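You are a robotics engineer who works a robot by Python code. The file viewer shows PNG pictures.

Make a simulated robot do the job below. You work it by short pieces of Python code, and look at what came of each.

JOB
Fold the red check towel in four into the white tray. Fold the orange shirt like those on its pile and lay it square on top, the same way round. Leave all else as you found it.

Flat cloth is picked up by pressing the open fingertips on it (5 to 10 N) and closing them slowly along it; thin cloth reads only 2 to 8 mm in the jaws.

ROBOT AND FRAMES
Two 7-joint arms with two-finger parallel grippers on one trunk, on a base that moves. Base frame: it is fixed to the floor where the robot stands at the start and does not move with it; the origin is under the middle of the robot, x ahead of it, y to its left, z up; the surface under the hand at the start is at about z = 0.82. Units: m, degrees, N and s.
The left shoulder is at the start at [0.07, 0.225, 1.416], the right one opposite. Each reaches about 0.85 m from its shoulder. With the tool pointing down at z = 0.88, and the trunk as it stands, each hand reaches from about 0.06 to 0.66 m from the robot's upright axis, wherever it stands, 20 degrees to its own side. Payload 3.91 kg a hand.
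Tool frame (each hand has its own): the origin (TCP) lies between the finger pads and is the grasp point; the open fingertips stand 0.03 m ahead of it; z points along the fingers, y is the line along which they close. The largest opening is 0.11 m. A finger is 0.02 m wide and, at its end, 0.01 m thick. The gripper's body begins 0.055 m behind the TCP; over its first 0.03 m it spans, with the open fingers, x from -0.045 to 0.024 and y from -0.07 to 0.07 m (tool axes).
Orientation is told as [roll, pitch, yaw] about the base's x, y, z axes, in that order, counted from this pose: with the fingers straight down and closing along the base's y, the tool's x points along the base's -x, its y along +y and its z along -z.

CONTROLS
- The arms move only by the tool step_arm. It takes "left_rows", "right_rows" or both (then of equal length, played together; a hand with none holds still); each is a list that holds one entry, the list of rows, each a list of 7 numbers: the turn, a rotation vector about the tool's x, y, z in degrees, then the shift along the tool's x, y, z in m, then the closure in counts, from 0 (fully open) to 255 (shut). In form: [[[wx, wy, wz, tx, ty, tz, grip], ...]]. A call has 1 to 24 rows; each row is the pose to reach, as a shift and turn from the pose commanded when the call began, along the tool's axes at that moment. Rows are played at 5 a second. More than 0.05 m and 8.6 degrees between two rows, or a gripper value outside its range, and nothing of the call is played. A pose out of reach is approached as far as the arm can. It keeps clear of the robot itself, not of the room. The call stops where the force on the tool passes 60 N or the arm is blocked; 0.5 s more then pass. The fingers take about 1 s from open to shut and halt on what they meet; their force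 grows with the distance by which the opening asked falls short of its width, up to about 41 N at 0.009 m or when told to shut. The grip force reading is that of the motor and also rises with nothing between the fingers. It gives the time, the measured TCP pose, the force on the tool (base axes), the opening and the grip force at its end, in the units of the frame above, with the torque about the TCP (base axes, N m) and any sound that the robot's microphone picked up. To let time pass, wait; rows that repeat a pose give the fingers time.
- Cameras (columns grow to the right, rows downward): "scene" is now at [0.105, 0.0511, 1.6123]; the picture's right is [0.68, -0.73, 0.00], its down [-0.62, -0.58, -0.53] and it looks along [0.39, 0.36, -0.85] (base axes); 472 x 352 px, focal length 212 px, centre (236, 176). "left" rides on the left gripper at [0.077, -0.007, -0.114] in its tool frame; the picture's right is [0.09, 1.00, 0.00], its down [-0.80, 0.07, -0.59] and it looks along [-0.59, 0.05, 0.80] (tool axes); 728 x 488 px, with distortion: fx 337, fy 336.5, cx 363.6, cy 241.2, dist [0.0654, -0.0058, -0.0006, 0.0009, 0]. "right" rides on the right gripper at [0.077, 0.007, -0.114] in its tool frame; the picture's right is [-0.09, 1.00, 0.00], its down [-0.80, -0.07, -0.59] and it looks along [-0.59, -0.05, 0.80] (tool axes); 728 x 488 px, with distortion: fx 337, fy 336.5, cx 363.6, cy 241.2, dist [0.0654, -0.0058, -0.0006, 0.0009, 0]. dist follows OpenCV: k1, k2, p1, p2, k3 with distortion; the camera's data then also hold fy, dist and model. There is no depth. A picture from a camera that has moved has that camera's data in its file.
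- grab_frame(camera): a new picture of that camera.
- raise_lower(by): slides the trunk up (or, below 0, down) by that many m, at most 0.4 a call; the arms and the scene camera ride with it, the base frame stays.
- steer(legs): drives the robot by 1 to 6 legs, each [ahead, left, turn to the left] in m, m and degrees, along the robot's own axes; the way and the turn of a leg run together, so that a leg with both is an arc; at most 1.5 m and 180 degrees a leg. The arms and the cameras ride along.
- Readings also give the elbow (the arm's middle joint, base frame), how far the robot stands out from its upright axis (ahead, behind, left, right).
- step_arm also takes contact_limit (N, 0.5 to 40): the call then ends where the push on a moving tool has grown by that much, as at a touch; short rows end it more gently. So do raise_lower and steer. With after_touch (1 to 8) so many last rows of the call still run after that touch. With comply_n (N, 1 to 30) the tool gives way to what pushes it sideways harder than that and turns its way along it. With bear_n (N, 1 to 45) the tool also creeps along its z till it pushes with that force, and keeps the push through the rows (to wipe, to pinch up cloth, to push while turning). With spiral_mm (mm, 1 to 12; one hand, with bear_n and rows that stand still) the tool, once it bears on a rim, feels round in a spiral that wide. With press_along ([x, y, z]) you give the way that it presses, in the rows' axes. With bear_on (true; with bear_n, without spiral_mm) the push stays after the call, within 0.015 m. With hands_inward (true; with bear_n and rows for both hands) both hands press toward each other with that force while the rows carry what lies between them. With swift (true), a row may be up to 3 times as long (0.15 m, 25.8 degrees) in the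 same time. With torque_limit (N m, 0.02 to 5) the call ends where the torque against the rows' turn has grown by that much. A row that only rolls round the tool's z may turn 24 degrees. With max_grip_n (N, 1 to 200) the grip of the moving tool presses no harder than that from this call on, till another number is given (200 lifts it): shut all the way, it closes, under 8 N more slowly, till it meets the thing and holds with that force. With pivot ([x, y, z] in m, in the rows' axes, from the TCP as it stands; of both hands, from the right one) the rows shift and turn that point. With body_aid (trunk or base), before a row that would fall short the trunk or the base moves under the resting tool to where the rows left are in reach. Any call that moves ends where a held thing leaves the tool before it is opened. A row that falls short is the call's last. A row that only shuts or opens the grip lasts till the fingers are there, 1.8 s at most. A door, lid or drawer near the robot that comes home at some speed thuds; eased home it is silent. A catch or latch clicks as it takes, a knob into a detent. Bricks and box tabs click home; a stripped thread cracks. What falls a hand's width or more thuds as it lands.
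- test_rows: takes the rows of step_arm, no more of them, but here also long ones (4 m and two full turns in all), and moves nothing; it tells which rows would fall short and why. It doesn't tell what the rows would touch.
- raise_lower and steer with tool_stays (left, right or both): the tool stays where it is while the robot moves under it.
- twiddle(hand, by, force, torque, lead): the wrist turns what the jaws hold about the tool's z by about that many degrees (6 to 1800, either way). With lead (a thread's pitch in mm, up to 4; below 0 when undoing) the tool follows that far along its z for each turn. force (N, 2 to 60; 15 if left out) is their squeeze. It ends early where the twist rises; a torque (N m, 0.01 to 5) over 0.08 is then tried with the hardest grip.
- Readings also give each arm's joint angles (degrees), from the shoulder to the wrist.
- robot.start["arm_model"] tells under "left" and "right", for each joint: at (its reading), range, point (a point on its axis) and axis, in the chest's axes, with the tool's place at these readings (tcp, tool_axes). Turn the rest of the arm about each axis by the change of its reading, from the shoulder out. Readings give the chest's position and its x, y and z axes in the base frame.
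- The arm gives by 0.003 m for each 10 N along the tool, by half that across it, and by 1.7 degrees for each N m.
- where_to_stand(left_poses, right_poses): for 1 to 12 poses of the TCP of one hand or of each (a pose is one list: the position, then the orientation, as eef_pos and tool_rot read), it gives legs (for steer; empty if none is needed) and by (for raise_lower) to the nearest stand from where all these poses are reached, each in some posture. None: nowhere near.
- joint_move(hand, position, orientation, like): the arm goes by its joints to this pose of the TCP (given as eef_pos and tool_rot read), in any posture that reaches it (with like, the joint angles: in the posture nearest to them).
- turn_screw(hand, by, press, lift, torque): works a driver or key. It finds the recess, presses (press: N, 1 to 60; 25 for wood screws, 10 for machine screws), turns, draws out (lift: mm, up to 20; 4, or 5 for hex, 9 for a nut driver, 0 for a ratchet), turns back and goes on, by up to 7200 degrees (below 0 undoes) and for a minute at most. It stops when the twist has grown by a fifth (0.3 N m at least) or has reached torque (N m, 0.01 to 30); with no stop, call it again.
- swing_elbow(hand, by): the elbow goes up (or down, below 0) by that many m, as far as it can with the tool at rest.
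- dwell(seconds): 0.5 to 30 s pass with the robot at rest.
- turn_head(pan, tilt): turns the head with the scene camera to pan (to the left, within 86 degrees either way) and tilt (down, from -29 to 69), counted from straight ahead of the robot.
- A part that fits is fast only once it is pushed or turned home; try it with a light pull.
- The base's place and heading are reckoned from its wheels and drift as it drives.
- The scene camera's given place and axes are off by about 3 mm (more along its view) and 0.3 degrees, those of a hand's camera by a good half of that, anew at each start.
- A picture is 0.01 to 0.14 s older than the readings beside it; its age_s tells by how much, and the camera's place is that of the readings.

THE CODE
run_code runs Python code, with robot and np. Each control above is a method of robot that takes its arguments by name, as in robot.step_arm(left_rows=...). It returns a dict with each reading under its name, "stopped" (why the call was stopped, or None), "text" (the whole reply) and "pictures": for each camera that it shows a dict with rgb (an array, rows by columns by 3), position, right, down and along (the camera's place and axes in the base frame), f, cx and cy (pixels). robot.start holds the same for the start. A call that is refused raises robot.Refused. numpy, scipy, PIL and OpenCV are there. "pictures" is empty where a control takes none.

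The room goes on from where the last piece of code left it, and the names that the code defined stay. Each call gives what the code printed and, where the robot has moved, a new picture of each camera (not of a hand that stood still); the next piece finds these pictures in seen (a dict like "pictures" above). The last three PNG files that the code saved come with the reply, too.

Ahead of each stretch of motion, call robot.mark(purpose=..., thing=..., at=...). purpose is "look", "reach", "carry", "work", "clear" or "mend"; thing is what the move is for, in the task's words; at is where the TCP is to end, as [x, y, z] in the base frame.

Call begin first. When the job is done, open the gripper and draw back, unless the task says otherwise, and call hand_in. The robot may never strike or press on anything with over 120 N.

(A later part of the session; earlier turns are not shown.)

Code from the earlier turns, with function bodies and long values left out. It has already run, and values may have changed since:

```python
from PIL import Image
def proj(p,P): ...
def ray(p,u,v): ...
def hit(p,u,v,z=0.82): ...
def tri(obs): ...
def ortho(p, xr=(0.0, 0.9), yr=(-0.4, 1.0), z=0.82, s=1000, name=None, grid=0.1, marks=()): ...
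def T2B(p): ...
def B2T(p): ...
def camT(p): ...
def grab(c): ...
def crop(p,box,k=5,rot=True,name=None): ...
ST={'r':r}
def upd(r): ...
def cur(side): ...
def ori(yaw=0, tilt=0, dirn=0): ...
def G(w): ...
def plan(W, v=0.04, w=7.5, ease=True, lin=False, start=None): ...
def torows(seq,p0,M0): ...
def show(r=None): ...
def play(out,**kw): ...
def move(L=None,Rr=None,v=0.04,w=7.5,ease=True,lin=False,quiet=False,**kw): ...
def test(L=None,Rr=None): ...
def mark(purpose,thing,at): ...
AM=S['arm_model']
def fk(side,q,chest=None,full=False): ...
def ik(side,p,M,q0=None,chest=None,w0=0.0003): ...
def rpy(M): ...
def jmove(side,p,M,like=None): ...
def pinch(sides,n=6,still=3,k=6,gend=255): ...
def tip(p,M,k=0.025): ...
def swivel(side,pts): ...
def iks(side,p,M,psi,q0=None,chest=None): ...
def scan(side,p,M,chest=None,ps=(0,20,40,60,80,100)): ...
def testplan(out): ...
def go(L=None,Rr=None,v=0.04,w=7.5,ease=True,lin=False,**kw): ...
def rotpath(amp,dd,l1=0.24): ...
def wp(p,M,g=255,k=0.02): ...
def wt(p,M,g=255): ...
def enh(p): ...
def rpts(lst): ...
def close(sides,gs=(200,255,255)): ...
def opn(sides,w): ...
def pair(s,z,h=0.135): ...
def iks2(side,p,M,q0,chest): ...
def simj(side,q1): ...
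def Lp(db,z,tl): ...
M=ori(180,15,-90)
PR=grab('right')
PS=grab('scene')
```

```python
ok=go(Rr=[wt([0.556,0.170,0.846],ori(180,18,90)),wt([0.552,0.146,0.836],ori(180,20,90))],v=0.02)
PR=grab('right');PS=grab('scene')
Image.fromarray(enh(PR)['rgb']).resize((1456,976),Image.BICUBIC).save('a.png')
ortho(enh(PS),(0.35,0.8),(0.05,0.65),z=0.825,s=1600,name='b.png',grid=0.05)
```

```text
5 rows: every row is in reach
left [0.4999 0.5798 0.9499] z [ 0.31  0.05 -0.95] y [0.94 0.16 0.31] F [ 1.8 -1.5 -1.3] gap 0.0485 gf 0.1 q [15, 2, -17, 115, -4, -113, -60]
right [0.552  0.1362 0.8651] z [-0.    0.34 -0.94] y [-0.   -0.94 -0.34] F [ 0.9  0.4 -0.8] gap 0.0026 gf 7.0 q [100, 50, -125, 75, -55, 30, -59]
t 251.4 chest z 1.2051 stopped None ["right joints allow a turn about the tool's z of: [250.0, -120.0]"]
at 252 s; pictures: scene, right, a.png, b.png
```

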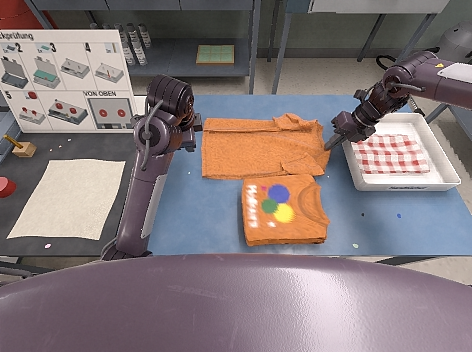

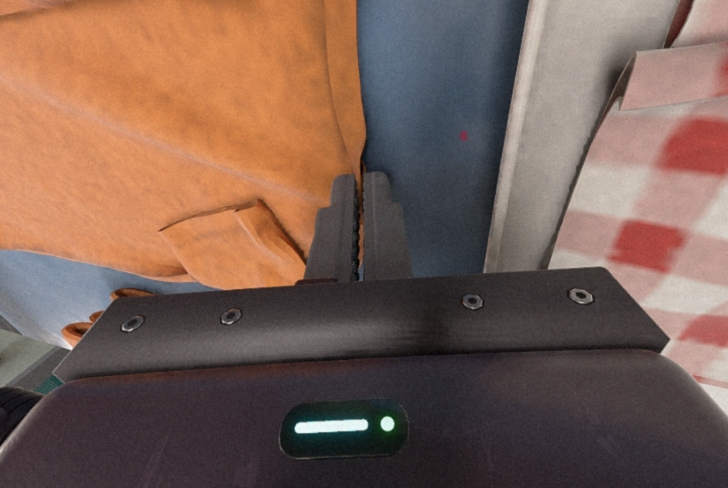

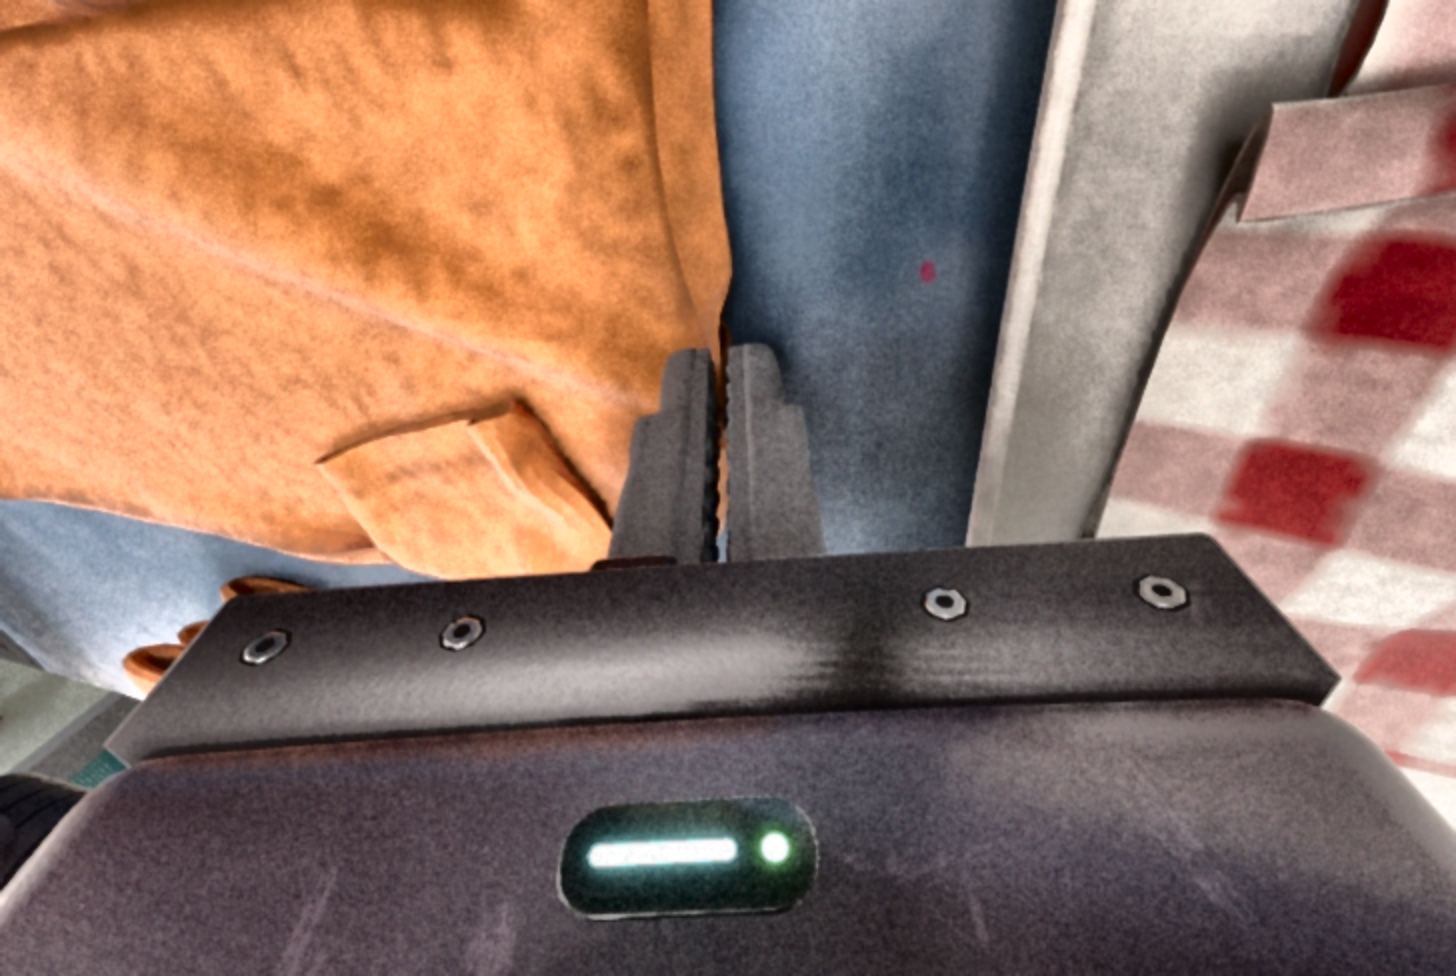

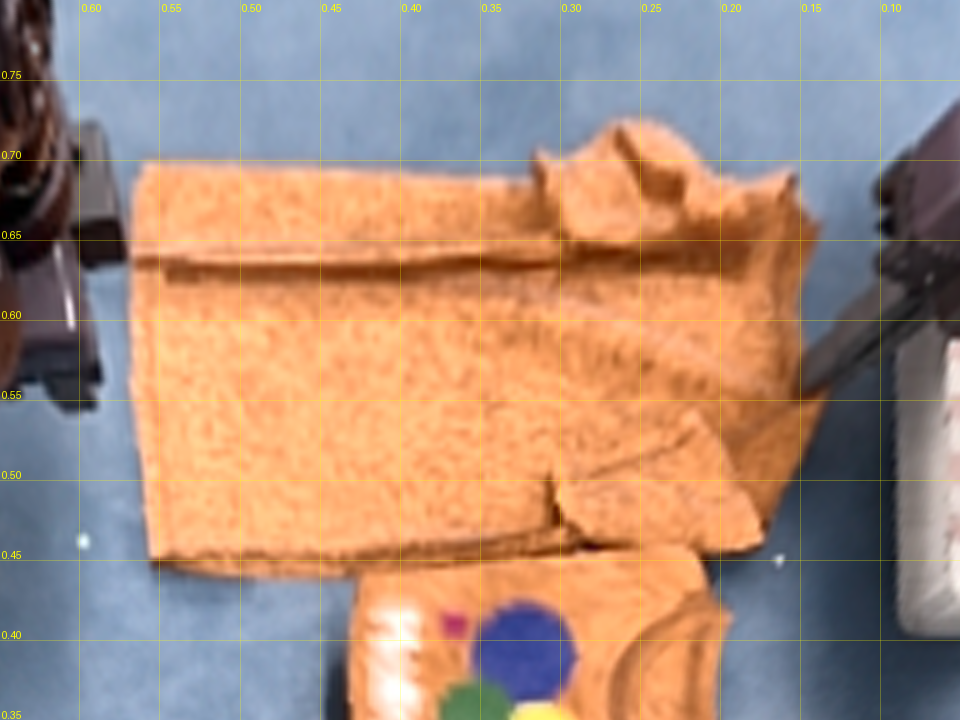

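```python
mark('clear','orange shirt collar',[0.555,0.14,0.89])
opn(['right'],0.022)
M=ori(95,12,10)
mark('reach','orange shirt far sleeve',tip([0.69,0.26,0.84],M,0.03))
ok=go(Rr=[wt([0.553,0.140,0.862],ori(178,18,90),G(0.022)),wt([0.62,0.19,0.90],ori(135,10,50),G(0.04)),wt([0.675,0.255,0.90],M,G(0.05))])
PR=grab('right');PS=grab('scene')
Image.fromarray(enh(PR)['rgb']).resize((1456,976),Image.BICUBIC).save('a.png')
ortho(enh(PS),(0.35,0.8),(0.05,0.65),z=0.825,s=1600,name='b.png',grid=0.05)
ortho(enh(PR),(0.5,0.8),(0.12,0.42),z=0.84,s=3000,name='c.png',grid=0.05)
print(PR['position'])
```

```text
14 rows: every row is in reach
left [0.4998 0.5803 0.9499] z [ 0.31  0.05 -0.95] y [0.94 0.16 0.31] F [ 1.  -0.9 -1.9] gap 0.0485 gf 0.1 q [15, 2, -17, 115, -4, -113, -60]
right [0.669  0.2537 0.9292] z [ 0.2   0.04 -0.98] y [-0.98 -0.08 -0.21] F [-1.  -0.5 -0.4] gap 0.0507 gf 0.1 q [96, 24, -106, 56, -70, 7, 30]
t 255.7 chest z 1.205 stopped None ["right joints allow a turn about the tool's z of: [150.0, -220.0]"]
[0.64514753 0.17289439 1.0377    ]
at 256 s; pictures: scene, right, a.png, b.png, c.png
```

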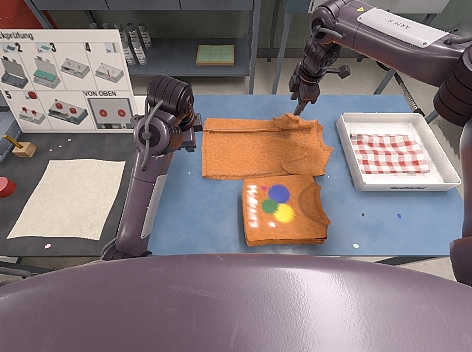

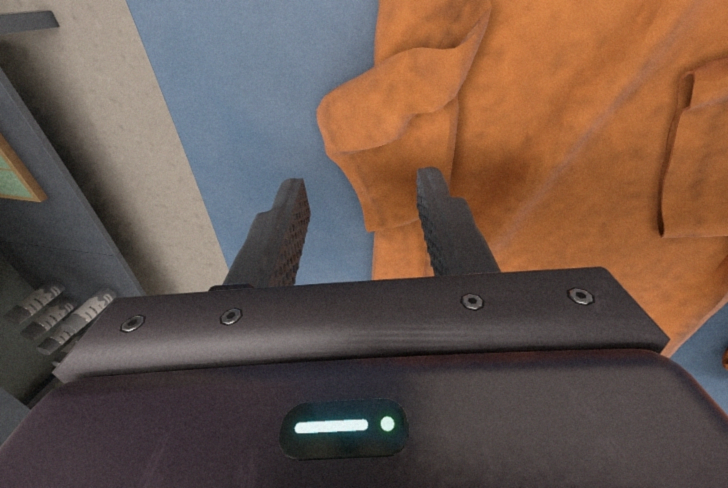

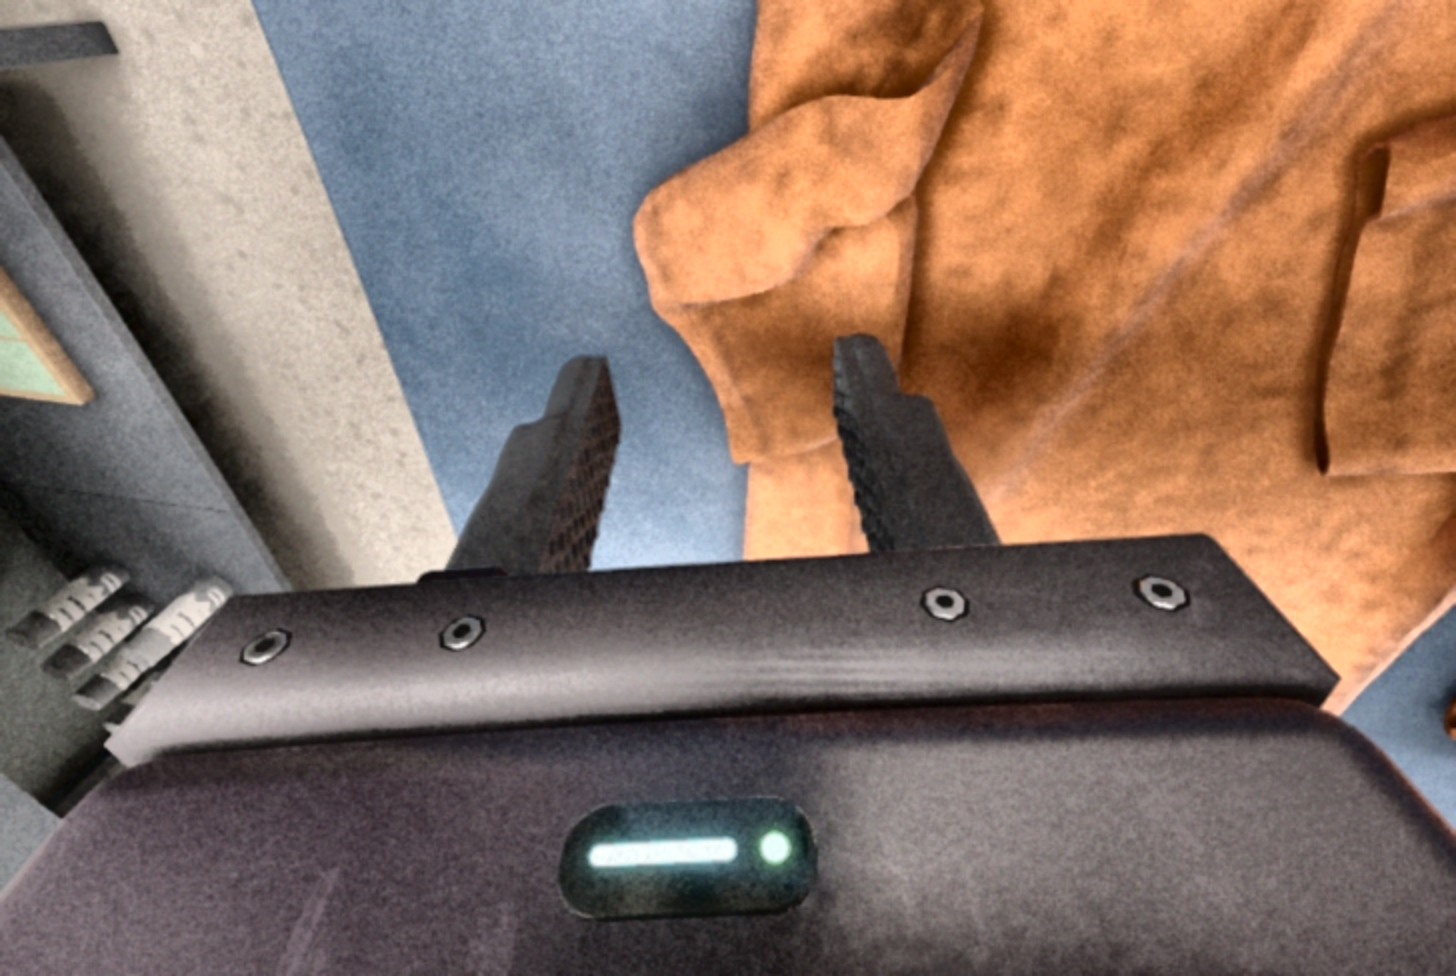

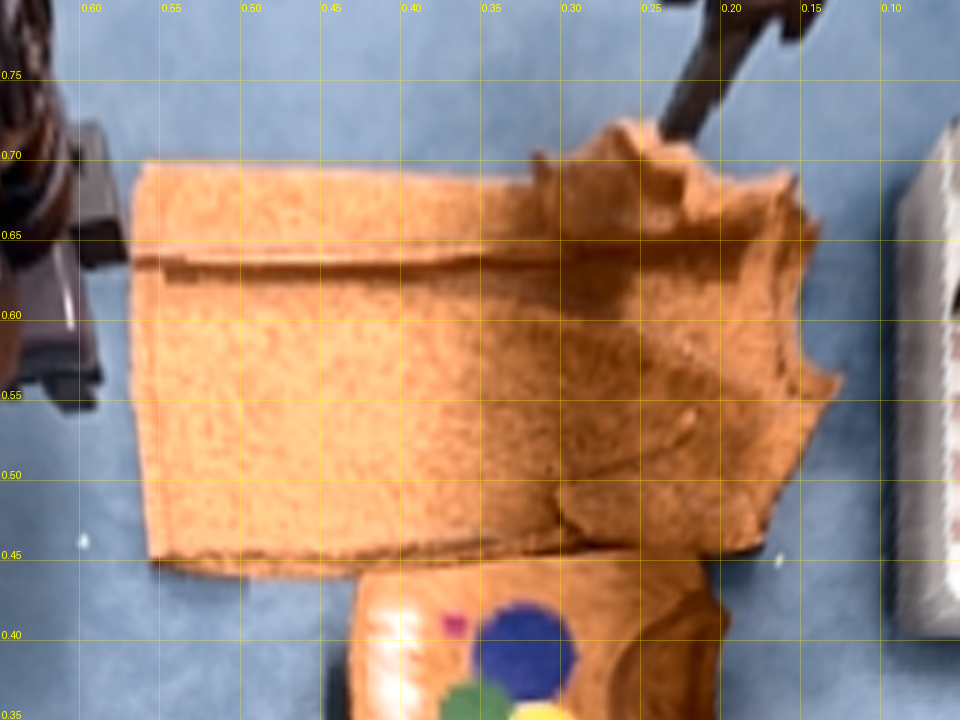

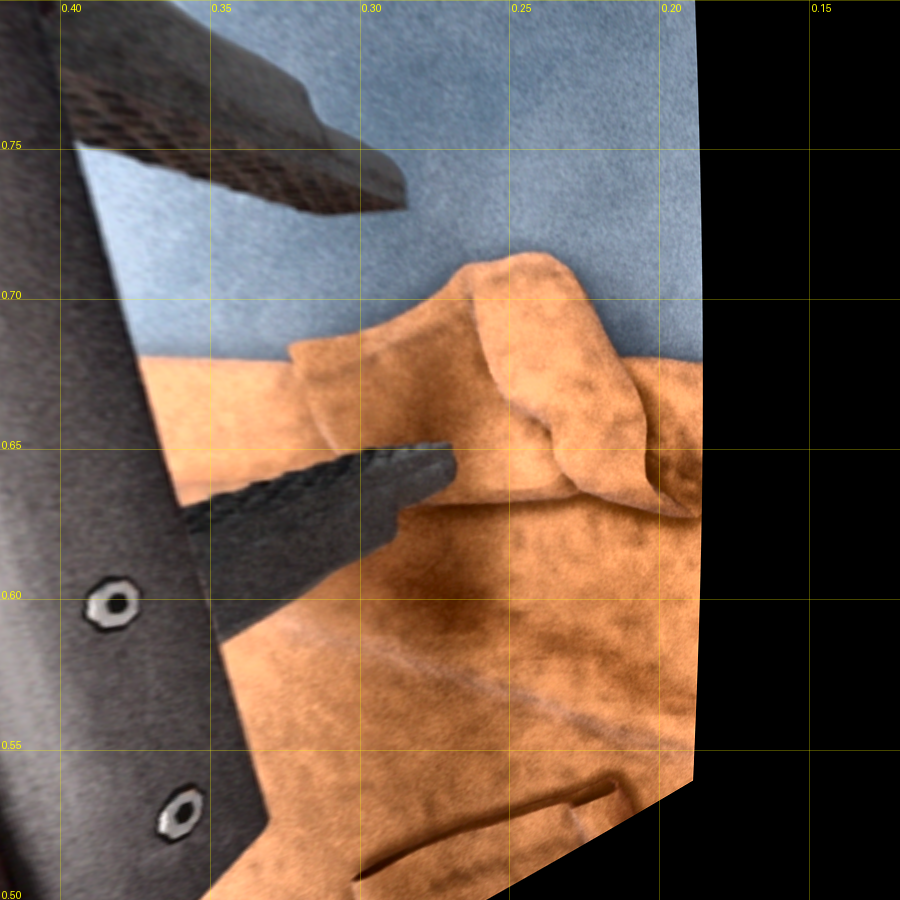

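```python
for t in (0,3,6,9):
    print(t,end=' ');test(Rr=[wt([0.706,0.252,0.85],ori(92,t,0)),wt([0.706,0.252,0.827],ori(92,t,0))])
```

```text
0 right hand would fall short: row 1, 2 (row 1: joint 3 at its end (1 is at the shoulder); short by 0.017 m and 3.0 degrees; another posture of the arm reaches the last pose; with body_aid the robot looks for a place from which the rows are in reach)
3 right hand would fall short: row 1, 2 (row 1: joint 3 at its end (1 is at the shoulder); short by 0.009 m and 1.0 degrees; another posture of the arm reaches the last pose; with body_aid the robot looks for a place from which the rows are in reach)
6 every row is in reach
9 every row is in reach
at 256 s; pictures: scene
```

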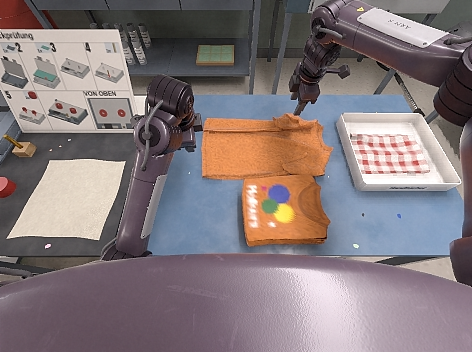

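```python
M=ori(92,6,0)
ok=go(Rr=[wt([0.704,0.252,0.862],M,G(0.037)),wt([0.706,0.252,0.828],M,G(0.037))],v=0.025)
if ok:
    r=move(Rr=[wt([0.692,0.252,0.828],M,G(0.008))],v=0.004,quiet=True,ease=False)
    close(['right'],gs=(255,255))
PR=grab('right')
crop(enh(PR),(230,60,530,300),k=4,rot=False,name='a.png')
```

```text
5 rows: every row is in reach
left [0.4996 0.5808 0.95  ] z [ 0.31  0.05 -0.95] y [0.94 0.16 0.31] F [ 1.1 -2.6 -1.3] gap 0.0485 gf 0.0 q [15, 2, -17, 116, -4, -113, -60]
right [0.7051 0.2529 0.8589] z [ 0.11 -0.   -0.99] y [-0.99 -0.04 -0.11] F [ 0.6 -0.8  1.8] gap 0.0366 gf 0.1 q [85, -3, -145, 14, -56, 46, 36]
t 257.3 chest z 1.2052 stopped None ["right joints allow a turn about the tool's z of: [130.0, -210.0]"]
left [0.4998 0.5806 0.9498] z [ 0.31  0.05 -0.95] y [0.94 0.16 0.31] F [ 0.3 -1.3 -1.1] gap 0.0485 gf 0.0 q [15, 2, -17, 115, -4, -113, -60]
right [0.686  0.251  0.8574] z [ 0.1  -0.   -0.99] y [-0.99 -0.04 -0.1 ] F [-0.6  0.2 -0.9] gap 0.003 gf 30.0 q [91, 7, -130, 33, -60, 30, 34]
t 260.9 chest z 1.2053 stopped None ["right joints allow a turn about the tool's z of: [150.0, -220.0]"]
at 261 s; pictures: scene, right, a.png
```

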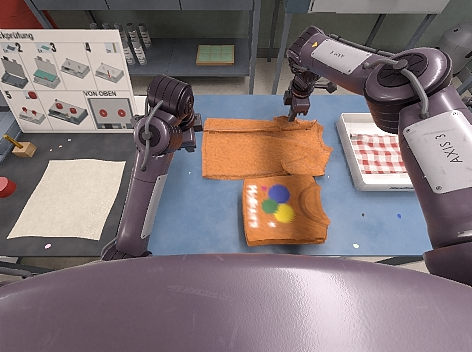

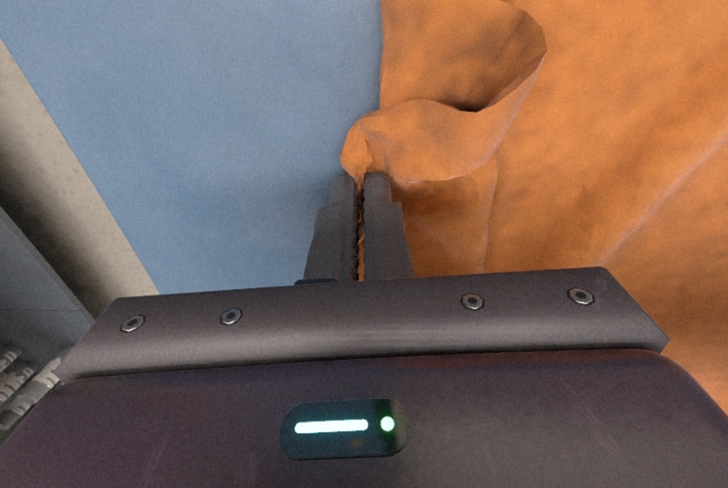

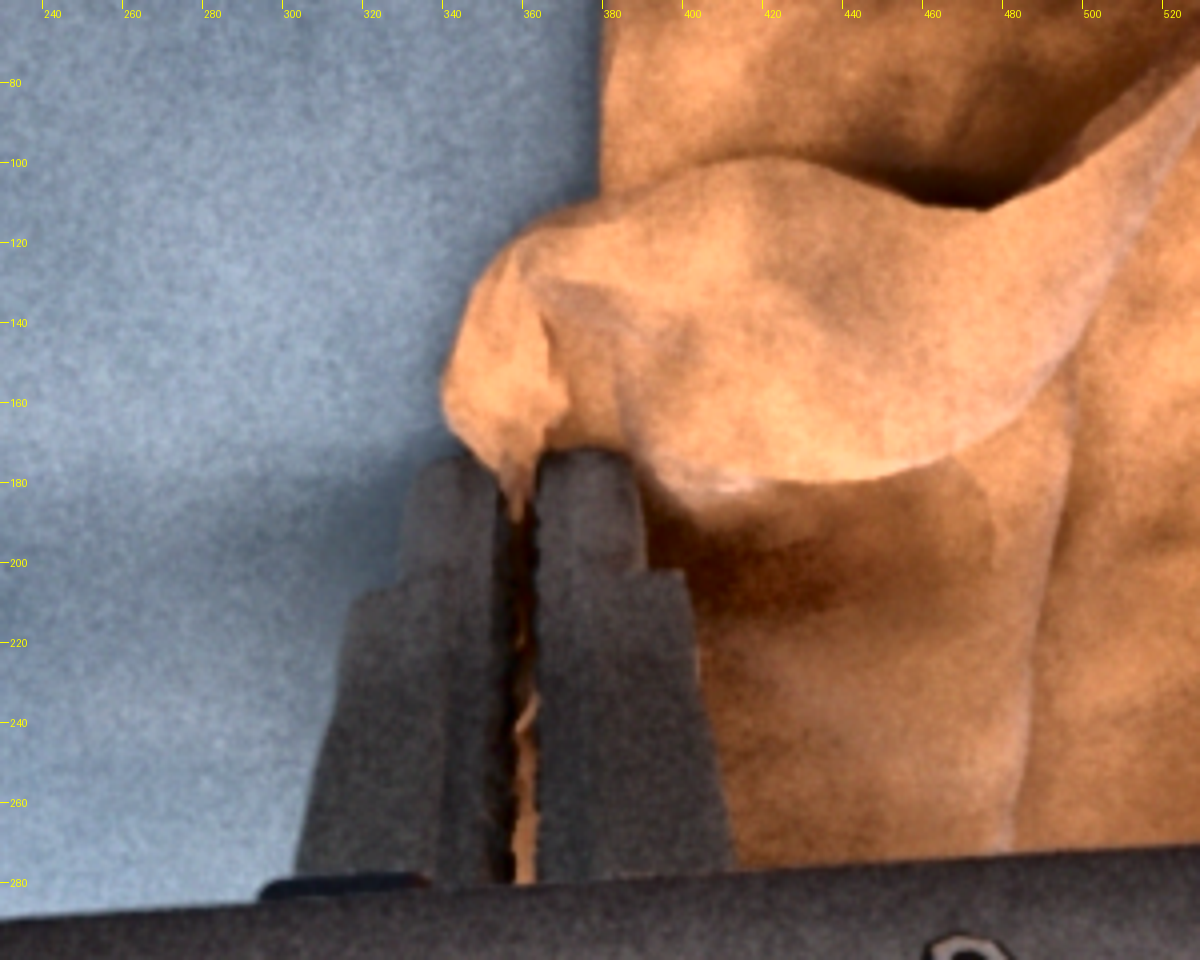

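```python
mark('work','orange shirt far sleeve',tip([0.575,0.25,0.842],ori(92,35,0),0.03))
ok=go(Rr=[wt([0.675,0.251,0.862],ori(92,6,0)),wt([0.632,0.250,0.880],ori(92,12,0))],v=0.025)
PR=grab('right');PS=grab('scene')
ortho(enh(PS),(0.35,0.8),(0.05,0.65),z=0.825,s=1600,name='b.png',grid=0.05)
```

```text
5 rows: every row is in reach
left [0.4999 0.5803 0.9498] z [ 0.31  0.05 -0.95] y [0.94 0.16 0.31] F [-0.3 -0.6 -0.2] gap 0.0485 gf 0.0 q [15, 2, -17, 115, -4, -113, -60]
right [0.6263 0.2497 0.909 ] z [ 0.21  0.   -0.98] y [-0.98 -0.03 -0.21] F [-0.8  0.2 -1.2] gap 0.003 gf 30.1 q [102, 29, -119, 74, -62, 8, 46]
t 263.1 chest z 1.2053 stopped None ["right joints allow a turn about the tool's z of: [140.0, -230.0]"]
at 263 s; pictures: scene, right, b.png
```

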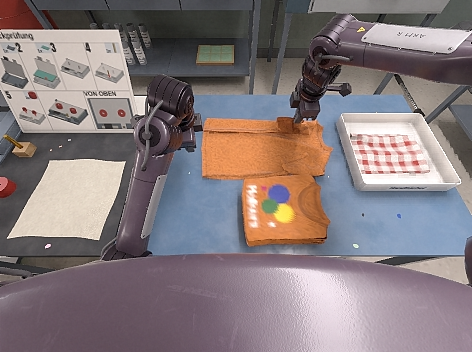

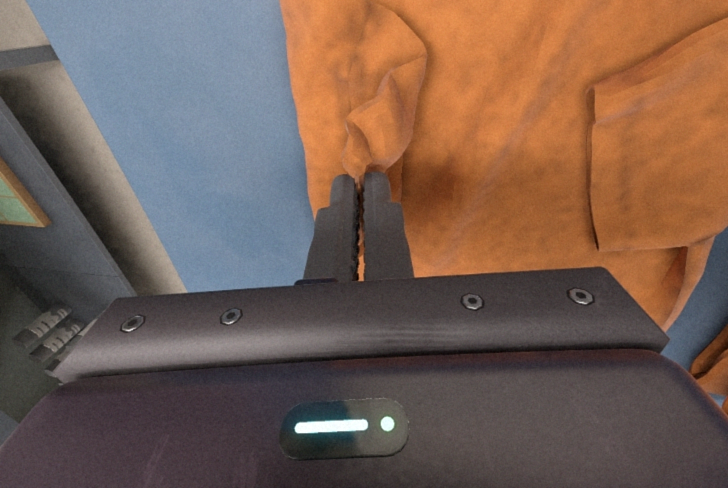

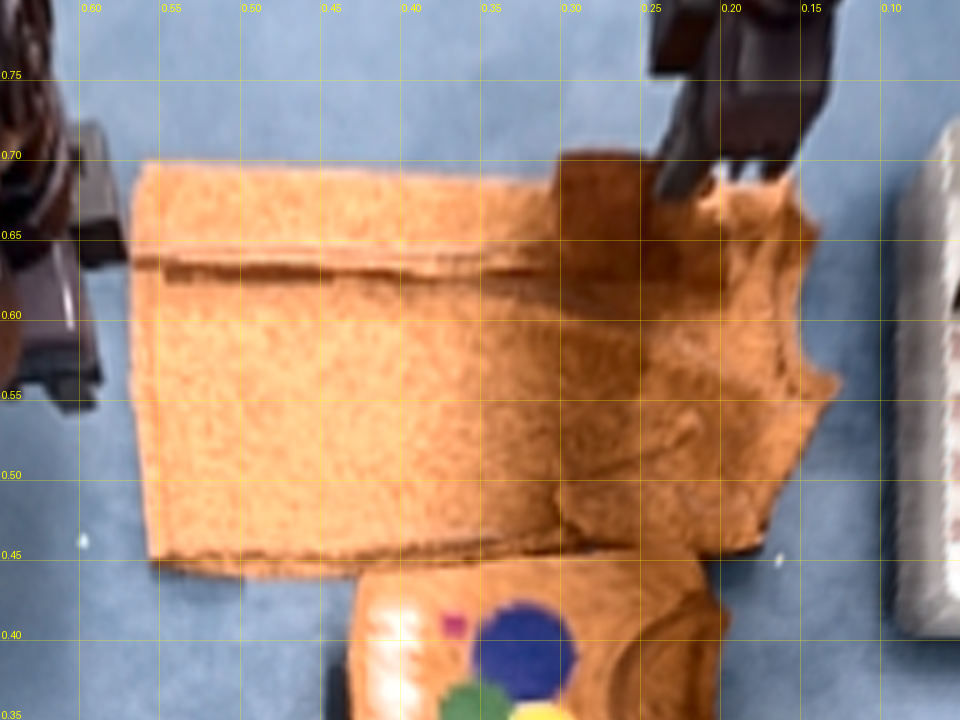

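```python
ok=go(Rr=[wt([0.595,0.252,0.868],ori(92,24,0)),wt([0.574,0.254,0.846],ori(92,36,0))],v=0.025)
PR=grab('right');PS=grab('scene')
ortho(enh(PS),(0.35,0.8),(0.05,0.65),z=0.825,s=1600,name='b.png',grid=0.05)
ortho(enh(PR),(0.42,0.78),(0.12,0.45),z=0.83,s=2600,name='c.png',grid=0.05)
```

```text
5 rows: every row is in reach
left [0.4999 0.58   0.9499] z [ 0.31  0.05 -0.95] y [0.94 0.16 0.31] F [ 0.9 -0.2 -0.7] gap 0.0485 gf 0.1 q [15, 2, -17, 115, -4, -113, -60]
right [0.556  0.2538 0.8702] z [ 0.59 -0.01 -0.81] y [-0.81 -0.03 -0.59] F [-0.6 -0.1 -1.1] gap 0.003 gf 30.0 q [99, 46, -124, 108, -42, -33, 52]
t 264.5 chest z 1.2054 stopped None ["right joints allow a turn about the tool's z of: [140.0, -230.0]"]
at 265 s; pictures: scene, right, b.png, c.png
```

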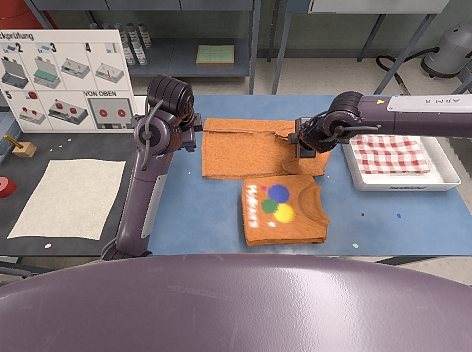

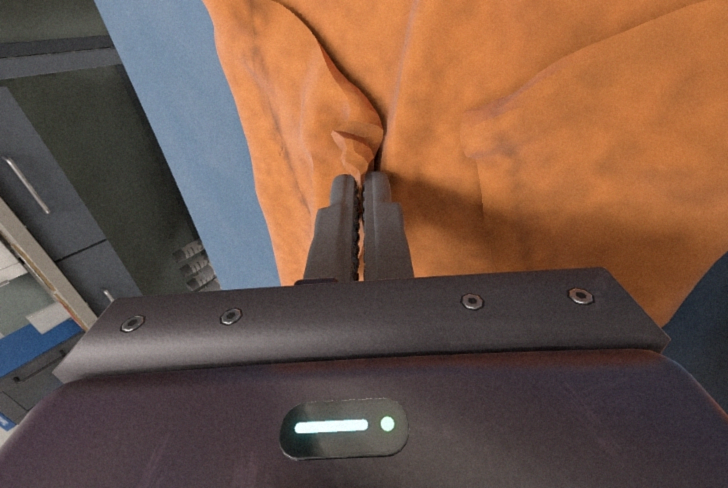

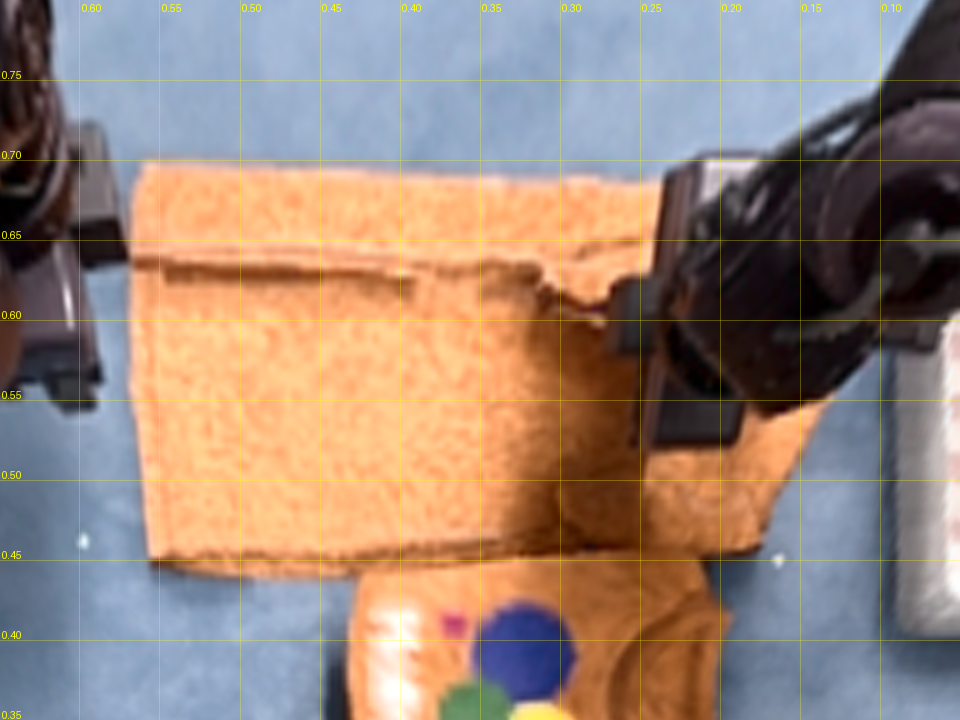

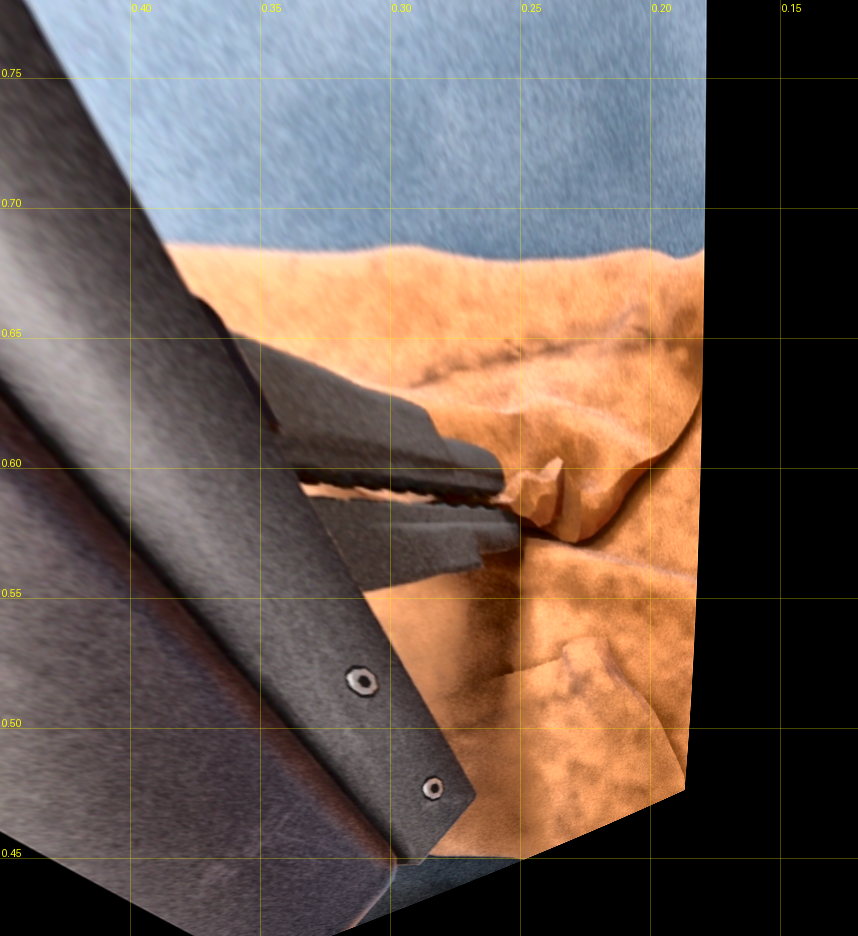

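```python
print(AM['left']['range'])
import inspect
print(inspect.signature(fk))
for nm,w in [('start',wt([0.458,0.533,0.822],ori(-90,0,0))),('start10',wt([0.458,0.533,0.822],ori(-90,10,0))),('end',wt([0.575,0.535,0.845],ori(-90,20,180)))]:
    print(nm);scan('left',w[0],w[1])
test(L=[wt([0.46,0.535,0.87],ori(-90,10,0)),wt([0.458,0.533,0.822],ori(-90,5,0)),wt([0.51,0.535,0.88],ori(-90,0,0)),wt([0.575,0.535,0.845],ori(-90,20,180))])
test(Rr=[wt([0.55,0.254,0.87],ori(92,30,0)),wt([0.52,0.26,0.87],ori(100,10,190)),wt([0.52,0.26,0.83],ori(100,20,190)),wt([0.58,0.26,0.87],ori(100,20,190)),wt([0.63,0.26,0.85],ori(100,12,190))])
print(ST['r'].keys())
```

```text
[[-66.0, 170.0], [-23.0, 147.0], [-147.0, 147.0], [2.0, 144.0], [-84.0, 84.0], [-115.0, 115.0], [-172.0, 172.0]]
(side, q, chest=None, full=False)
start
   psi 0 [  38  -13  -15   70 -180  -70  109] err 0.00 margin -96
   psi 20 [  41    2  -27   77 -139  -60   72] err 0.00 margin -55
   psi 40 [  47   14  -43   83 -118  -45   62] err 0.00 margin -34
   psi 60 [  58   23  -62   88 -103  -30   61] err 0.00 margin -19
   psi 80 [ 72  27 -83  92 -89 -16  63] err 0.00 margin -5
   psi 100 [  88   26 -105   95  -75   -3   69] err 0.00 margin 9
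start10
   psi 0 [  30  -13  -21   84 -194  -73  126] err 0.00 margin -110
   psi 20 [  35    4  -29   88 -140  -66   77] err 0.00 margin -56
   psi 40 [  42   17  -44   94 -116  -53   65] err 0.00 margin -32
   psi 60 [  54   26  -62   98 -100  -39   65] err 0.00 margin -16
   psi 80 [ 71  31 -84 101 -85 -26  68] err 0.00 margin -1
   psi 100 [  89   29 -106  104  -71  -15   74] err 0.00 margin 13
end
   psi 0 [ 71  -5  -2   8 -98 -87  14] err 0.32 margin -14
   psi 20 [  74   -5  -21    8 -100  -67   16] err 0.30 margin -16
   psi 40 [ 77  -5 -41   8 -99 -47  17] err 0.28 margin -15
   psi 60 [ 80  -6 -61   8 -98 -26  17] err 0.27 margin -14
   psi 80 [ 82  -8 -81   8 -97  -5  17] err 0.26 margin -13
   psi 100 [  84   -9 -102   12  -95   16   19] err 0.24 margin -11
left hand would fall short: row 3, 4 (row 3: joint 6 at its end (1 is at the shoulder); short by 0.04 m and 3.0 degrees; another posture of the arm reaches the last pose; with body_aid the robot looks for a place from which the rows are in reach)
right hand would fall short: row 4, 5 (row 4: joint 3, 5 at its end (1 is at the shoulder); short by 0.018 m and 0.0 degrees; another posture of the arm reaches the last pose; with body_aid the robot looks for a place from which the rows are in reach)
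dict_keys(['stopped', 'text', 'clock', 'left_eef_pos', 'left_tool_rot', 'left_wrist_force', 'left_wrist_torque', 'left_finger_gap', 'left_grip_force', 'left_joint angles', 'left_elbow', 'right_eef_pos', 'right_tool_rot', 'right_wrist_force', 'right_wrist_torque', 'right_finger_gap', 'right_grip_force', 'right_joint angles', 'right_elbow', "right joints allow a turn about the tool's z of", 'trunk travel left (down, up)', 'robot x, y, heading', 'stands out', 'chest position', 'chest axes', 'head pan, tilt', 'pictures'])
at 265 s; pictures: scene
```

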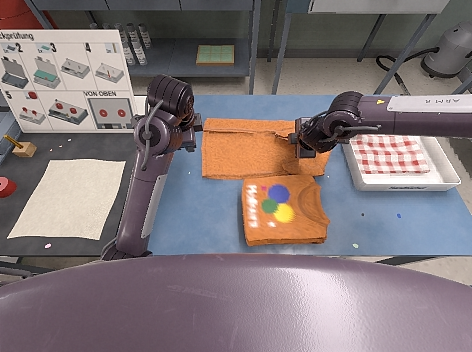

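```python
mark('clear','orange shirt far sleeve',[0.545,0.254,0.94])
opn(['right'],0.022)
r=move(Rr=[wt([0.560,0.254,0.858],ori(92,34,0),G(0.022))],quiet=True)
r=upd(robot.raise_lower(by=0.06));show(r)
ML=ori(-90,10,0);MR=ori(105,15,195)
mark('reach','orange shirt near side (hem corner and sleeve)',tip([0.52,0.26,0.83],MR,0.03))
ok=go(L=[wt([0.462,0.535,0.885],ML,G(0.034))],Rr=[wt([0.522,0.245,0.895],MR,G(0.036))])
PR=grab('right');PS=grab('scene');PL=grab('left')
ortho(enh(PS),(0.35,0.8),(0.05,0.65),z=0.825,s=1600,name='a.png',grid=0.05)
ortho(enh(PR),(0.40,0.72),(0.12,0.42),z=0.83,s=3000,name='b.png',grid=0.05)
ortho(enh(PL),(0.38,0.66),(0.38,0.62),z=0.825,s=3000,name='c.png',grid=0.05)
print(PR['position'],PL['position'],PS['position'])
```

```text
left [0.4998 0.58   1.009 ] z [ 0.31  0.05 -0.95] y [0.94 0.16 0.31] F [ 0.7 -1.9 -1.9] gap 0.0485 gf 0.1 q [15, 3, -18, 115, -3, -113, -61]
right [0.5426 0.2536 0.9418] z [ 0.56 -0.   -0.83] y [-0.83 -0.04 -0.56] F [-1.7 -0.4 -0.7] gap 0.0218 gf 0.0 q [102, 47, -124, 111, -46, -31, 54]
t 267.5 chest z 1.2656 stopped None []
9 rows: every row is in reach
left [0.4568 0.5356 0.915 ] z [ 0.18  0.01 -0.98] y [ 0.98 -0.    0.18] F [ 0.4 -0.9 -1.1] gap 0.0344 gf 0.3 q [5, 1, -22, 111, -5, -106, -64]
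right [0.53   0.2472 0.9248] z [-0.25 -0.06 -0.97] y [-0.93 -0.25  0.26] F [-0.  -0.1  1.1] gap 0.0355 gf 0.0 q [99, 20, -126, 68, -75, 28, 30]
t 269.8 chest z 1.2653 stopped None ["left joints allow a turn about the tool's z of: [80.0, -30.0]", "right joints allow a turn about the tool's z of: [140.0, -210.0]"]
[0.57193514 0.17874801 1.0361    ] [0.43069783 0.61114703 1.027     ] [0.1215739  0.44779428 1.4594    ]
at 270 s; pictures: scene, right, left, a.png, b.png, c.png
```

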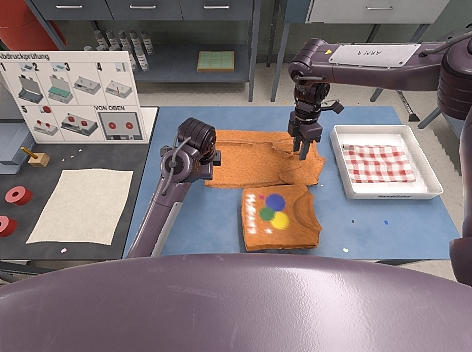

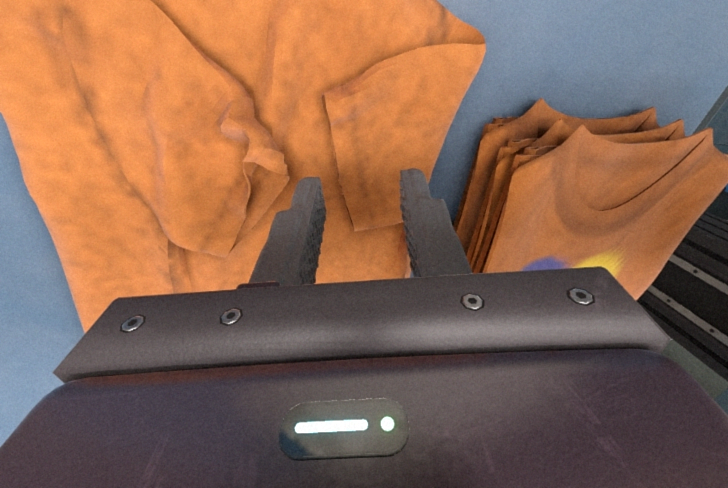

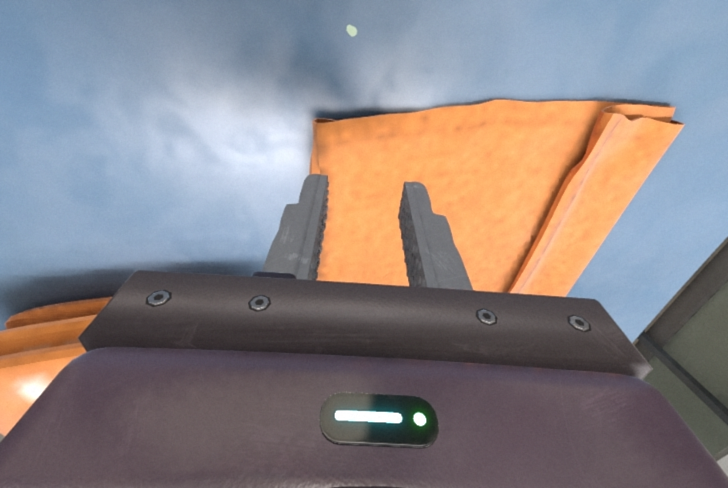

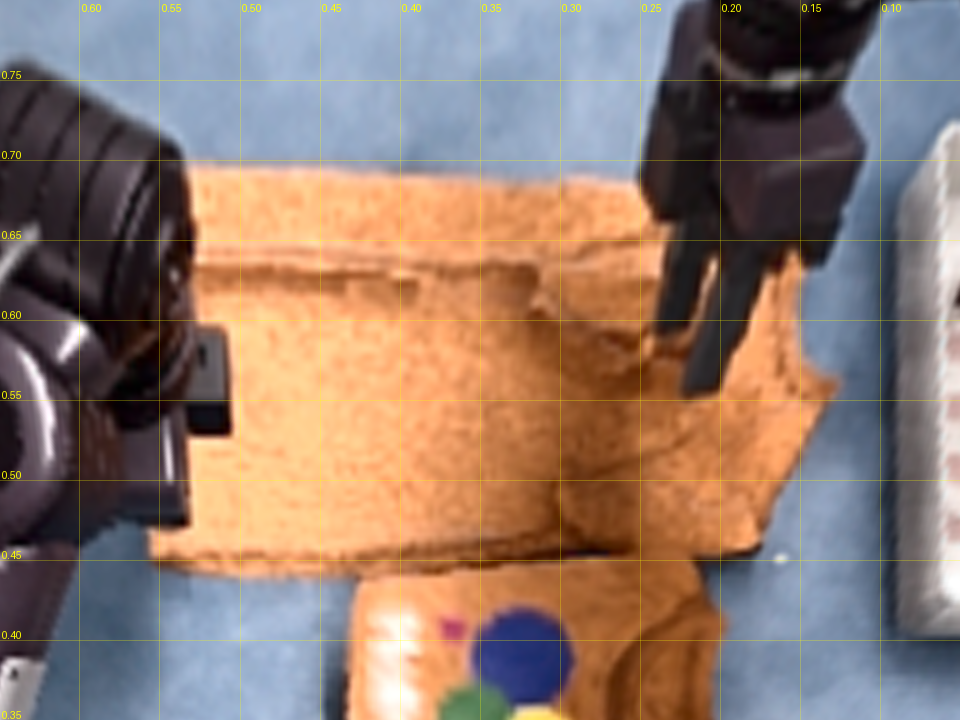

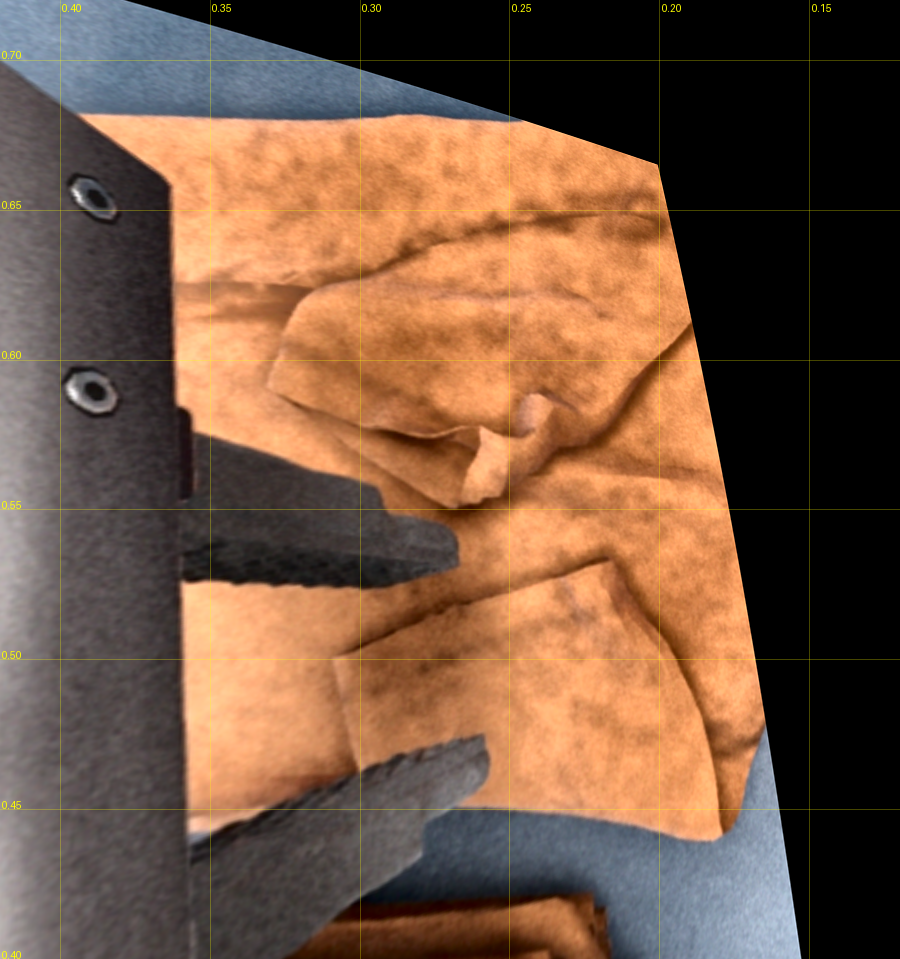

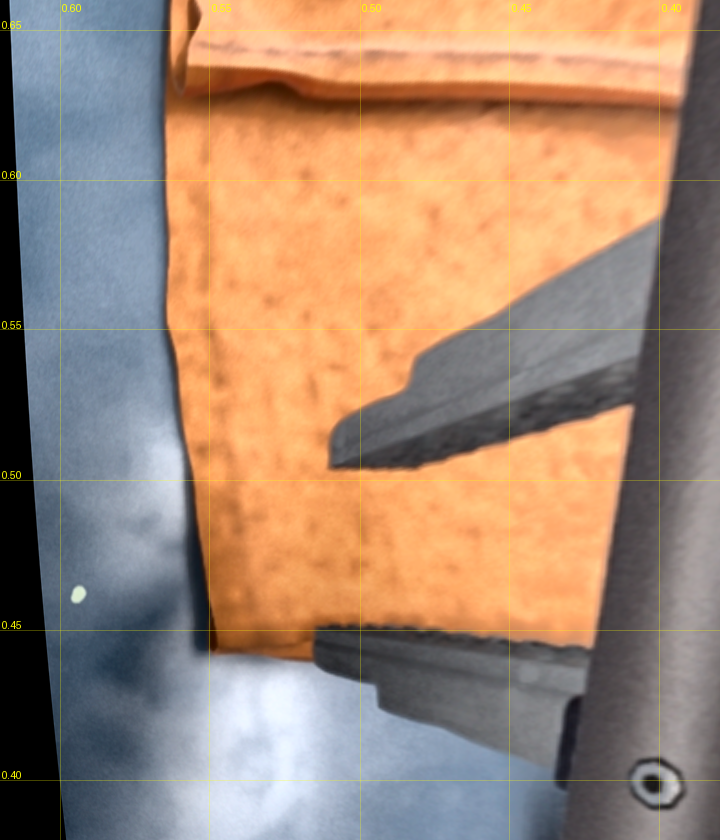

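```python
ML=ori(-90,4,0);MR=ori(109,8,199)
ok=go(L=[wt([0.453,0.531,0.850],ML,G(0.034)),wt([0.452,0.530,0.827],ML,G(0.034))],Rr=[wt([0.514,0.247,0.852],MR,G(0.036)),wt([0.513,0.247,0.8295],MR,G(0.036))],v=0.025)
if ok:
    r=move(Rr=[wt([0.511,0.2463,0.828],MR,G(0.008))],v=0.0006,quiet=True,ease=False)
    close(['right'],gs=(255,255))
    pinch(['left'])
PR=grab('right');PL=grab('left')
crop(enh(PR),(230,60,530,300),k=4,rot=False,name='a.png')
crop(enh(PL),(230,60,530,300),k=4,rot=False,name='b.png')
```

```text
5 rows: every row is in reach
left [0.4501 0.5295 0.8579] z [ 0.07 -0.01 -1.  ] y [1.   0.   0.07] F [-0.7 -0.5 -1.2] gap 0.0344 gf 0.0 q [4, -2, -21, 102, -5, -102, -65]
right [0.5169 0.2481 0.8587] z [-0.13 -0.04 -0.99] y [-0.94 -0.31  0.14] F [ 0.5 -0.6  1.1] gap 0.0355 gf 0.0 q [93, 26, -125, 76, -64, 15, 33]
t 271.3 chest z 1.2653 stopped None ["left joints allow a turn about the tool's z of: [80.0, -40.0]", "right joints allow a turn about the tool's z of: [150.0, -210.0]"]
left [0.4499 0.5294 0.8574] z [ 0.07 -0.01 -1.  ] y [1.   0.   0.07] F [-0.4 -0.1 -2.4] gap 0.0344 gf 0.1 q [4, -1, -21, 102, -5, -102, -65]
right [0.5152 0.2476 0.8582] z [-0.13 -0.05 -0.99] y [-0.93 -0.33  0.14] F [-0.  -0.1  2. ] gap 0.0019 gf 28.5 q [93, 26, -125, 76, -64, 14, 32]
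t 273.1 chest z 1.2653 stopped None ["right joints allow a turn about the tool's z of: [150.0, -210.0]"]
left [0.4506 0.529  0.8517] z [ 0.07 -0.01 -1.  ] y [1.   0.   0.07] F [-0.4 -0.1  7.1] gap 0.0033 gf 41.3 q [4, -1, -21, 101, -5, -101, -65]
right [0.5148 0.2476 0.8584] z [-0.13 -0.05 -0.99] y [-0.93 -0.33  0.14] F [ 0.5 -0.6  1.8] gap 0.0019 gf 28.3 q [93, 26, -125, 76, -64, 14, 32]
t 277.1 chest z 1.2653 stopped None ["left joints allow a turn about the tool's z of: [90.0, -40.0]"]
at 277 s; pictures: scene, right, left, a.png, b.png
```

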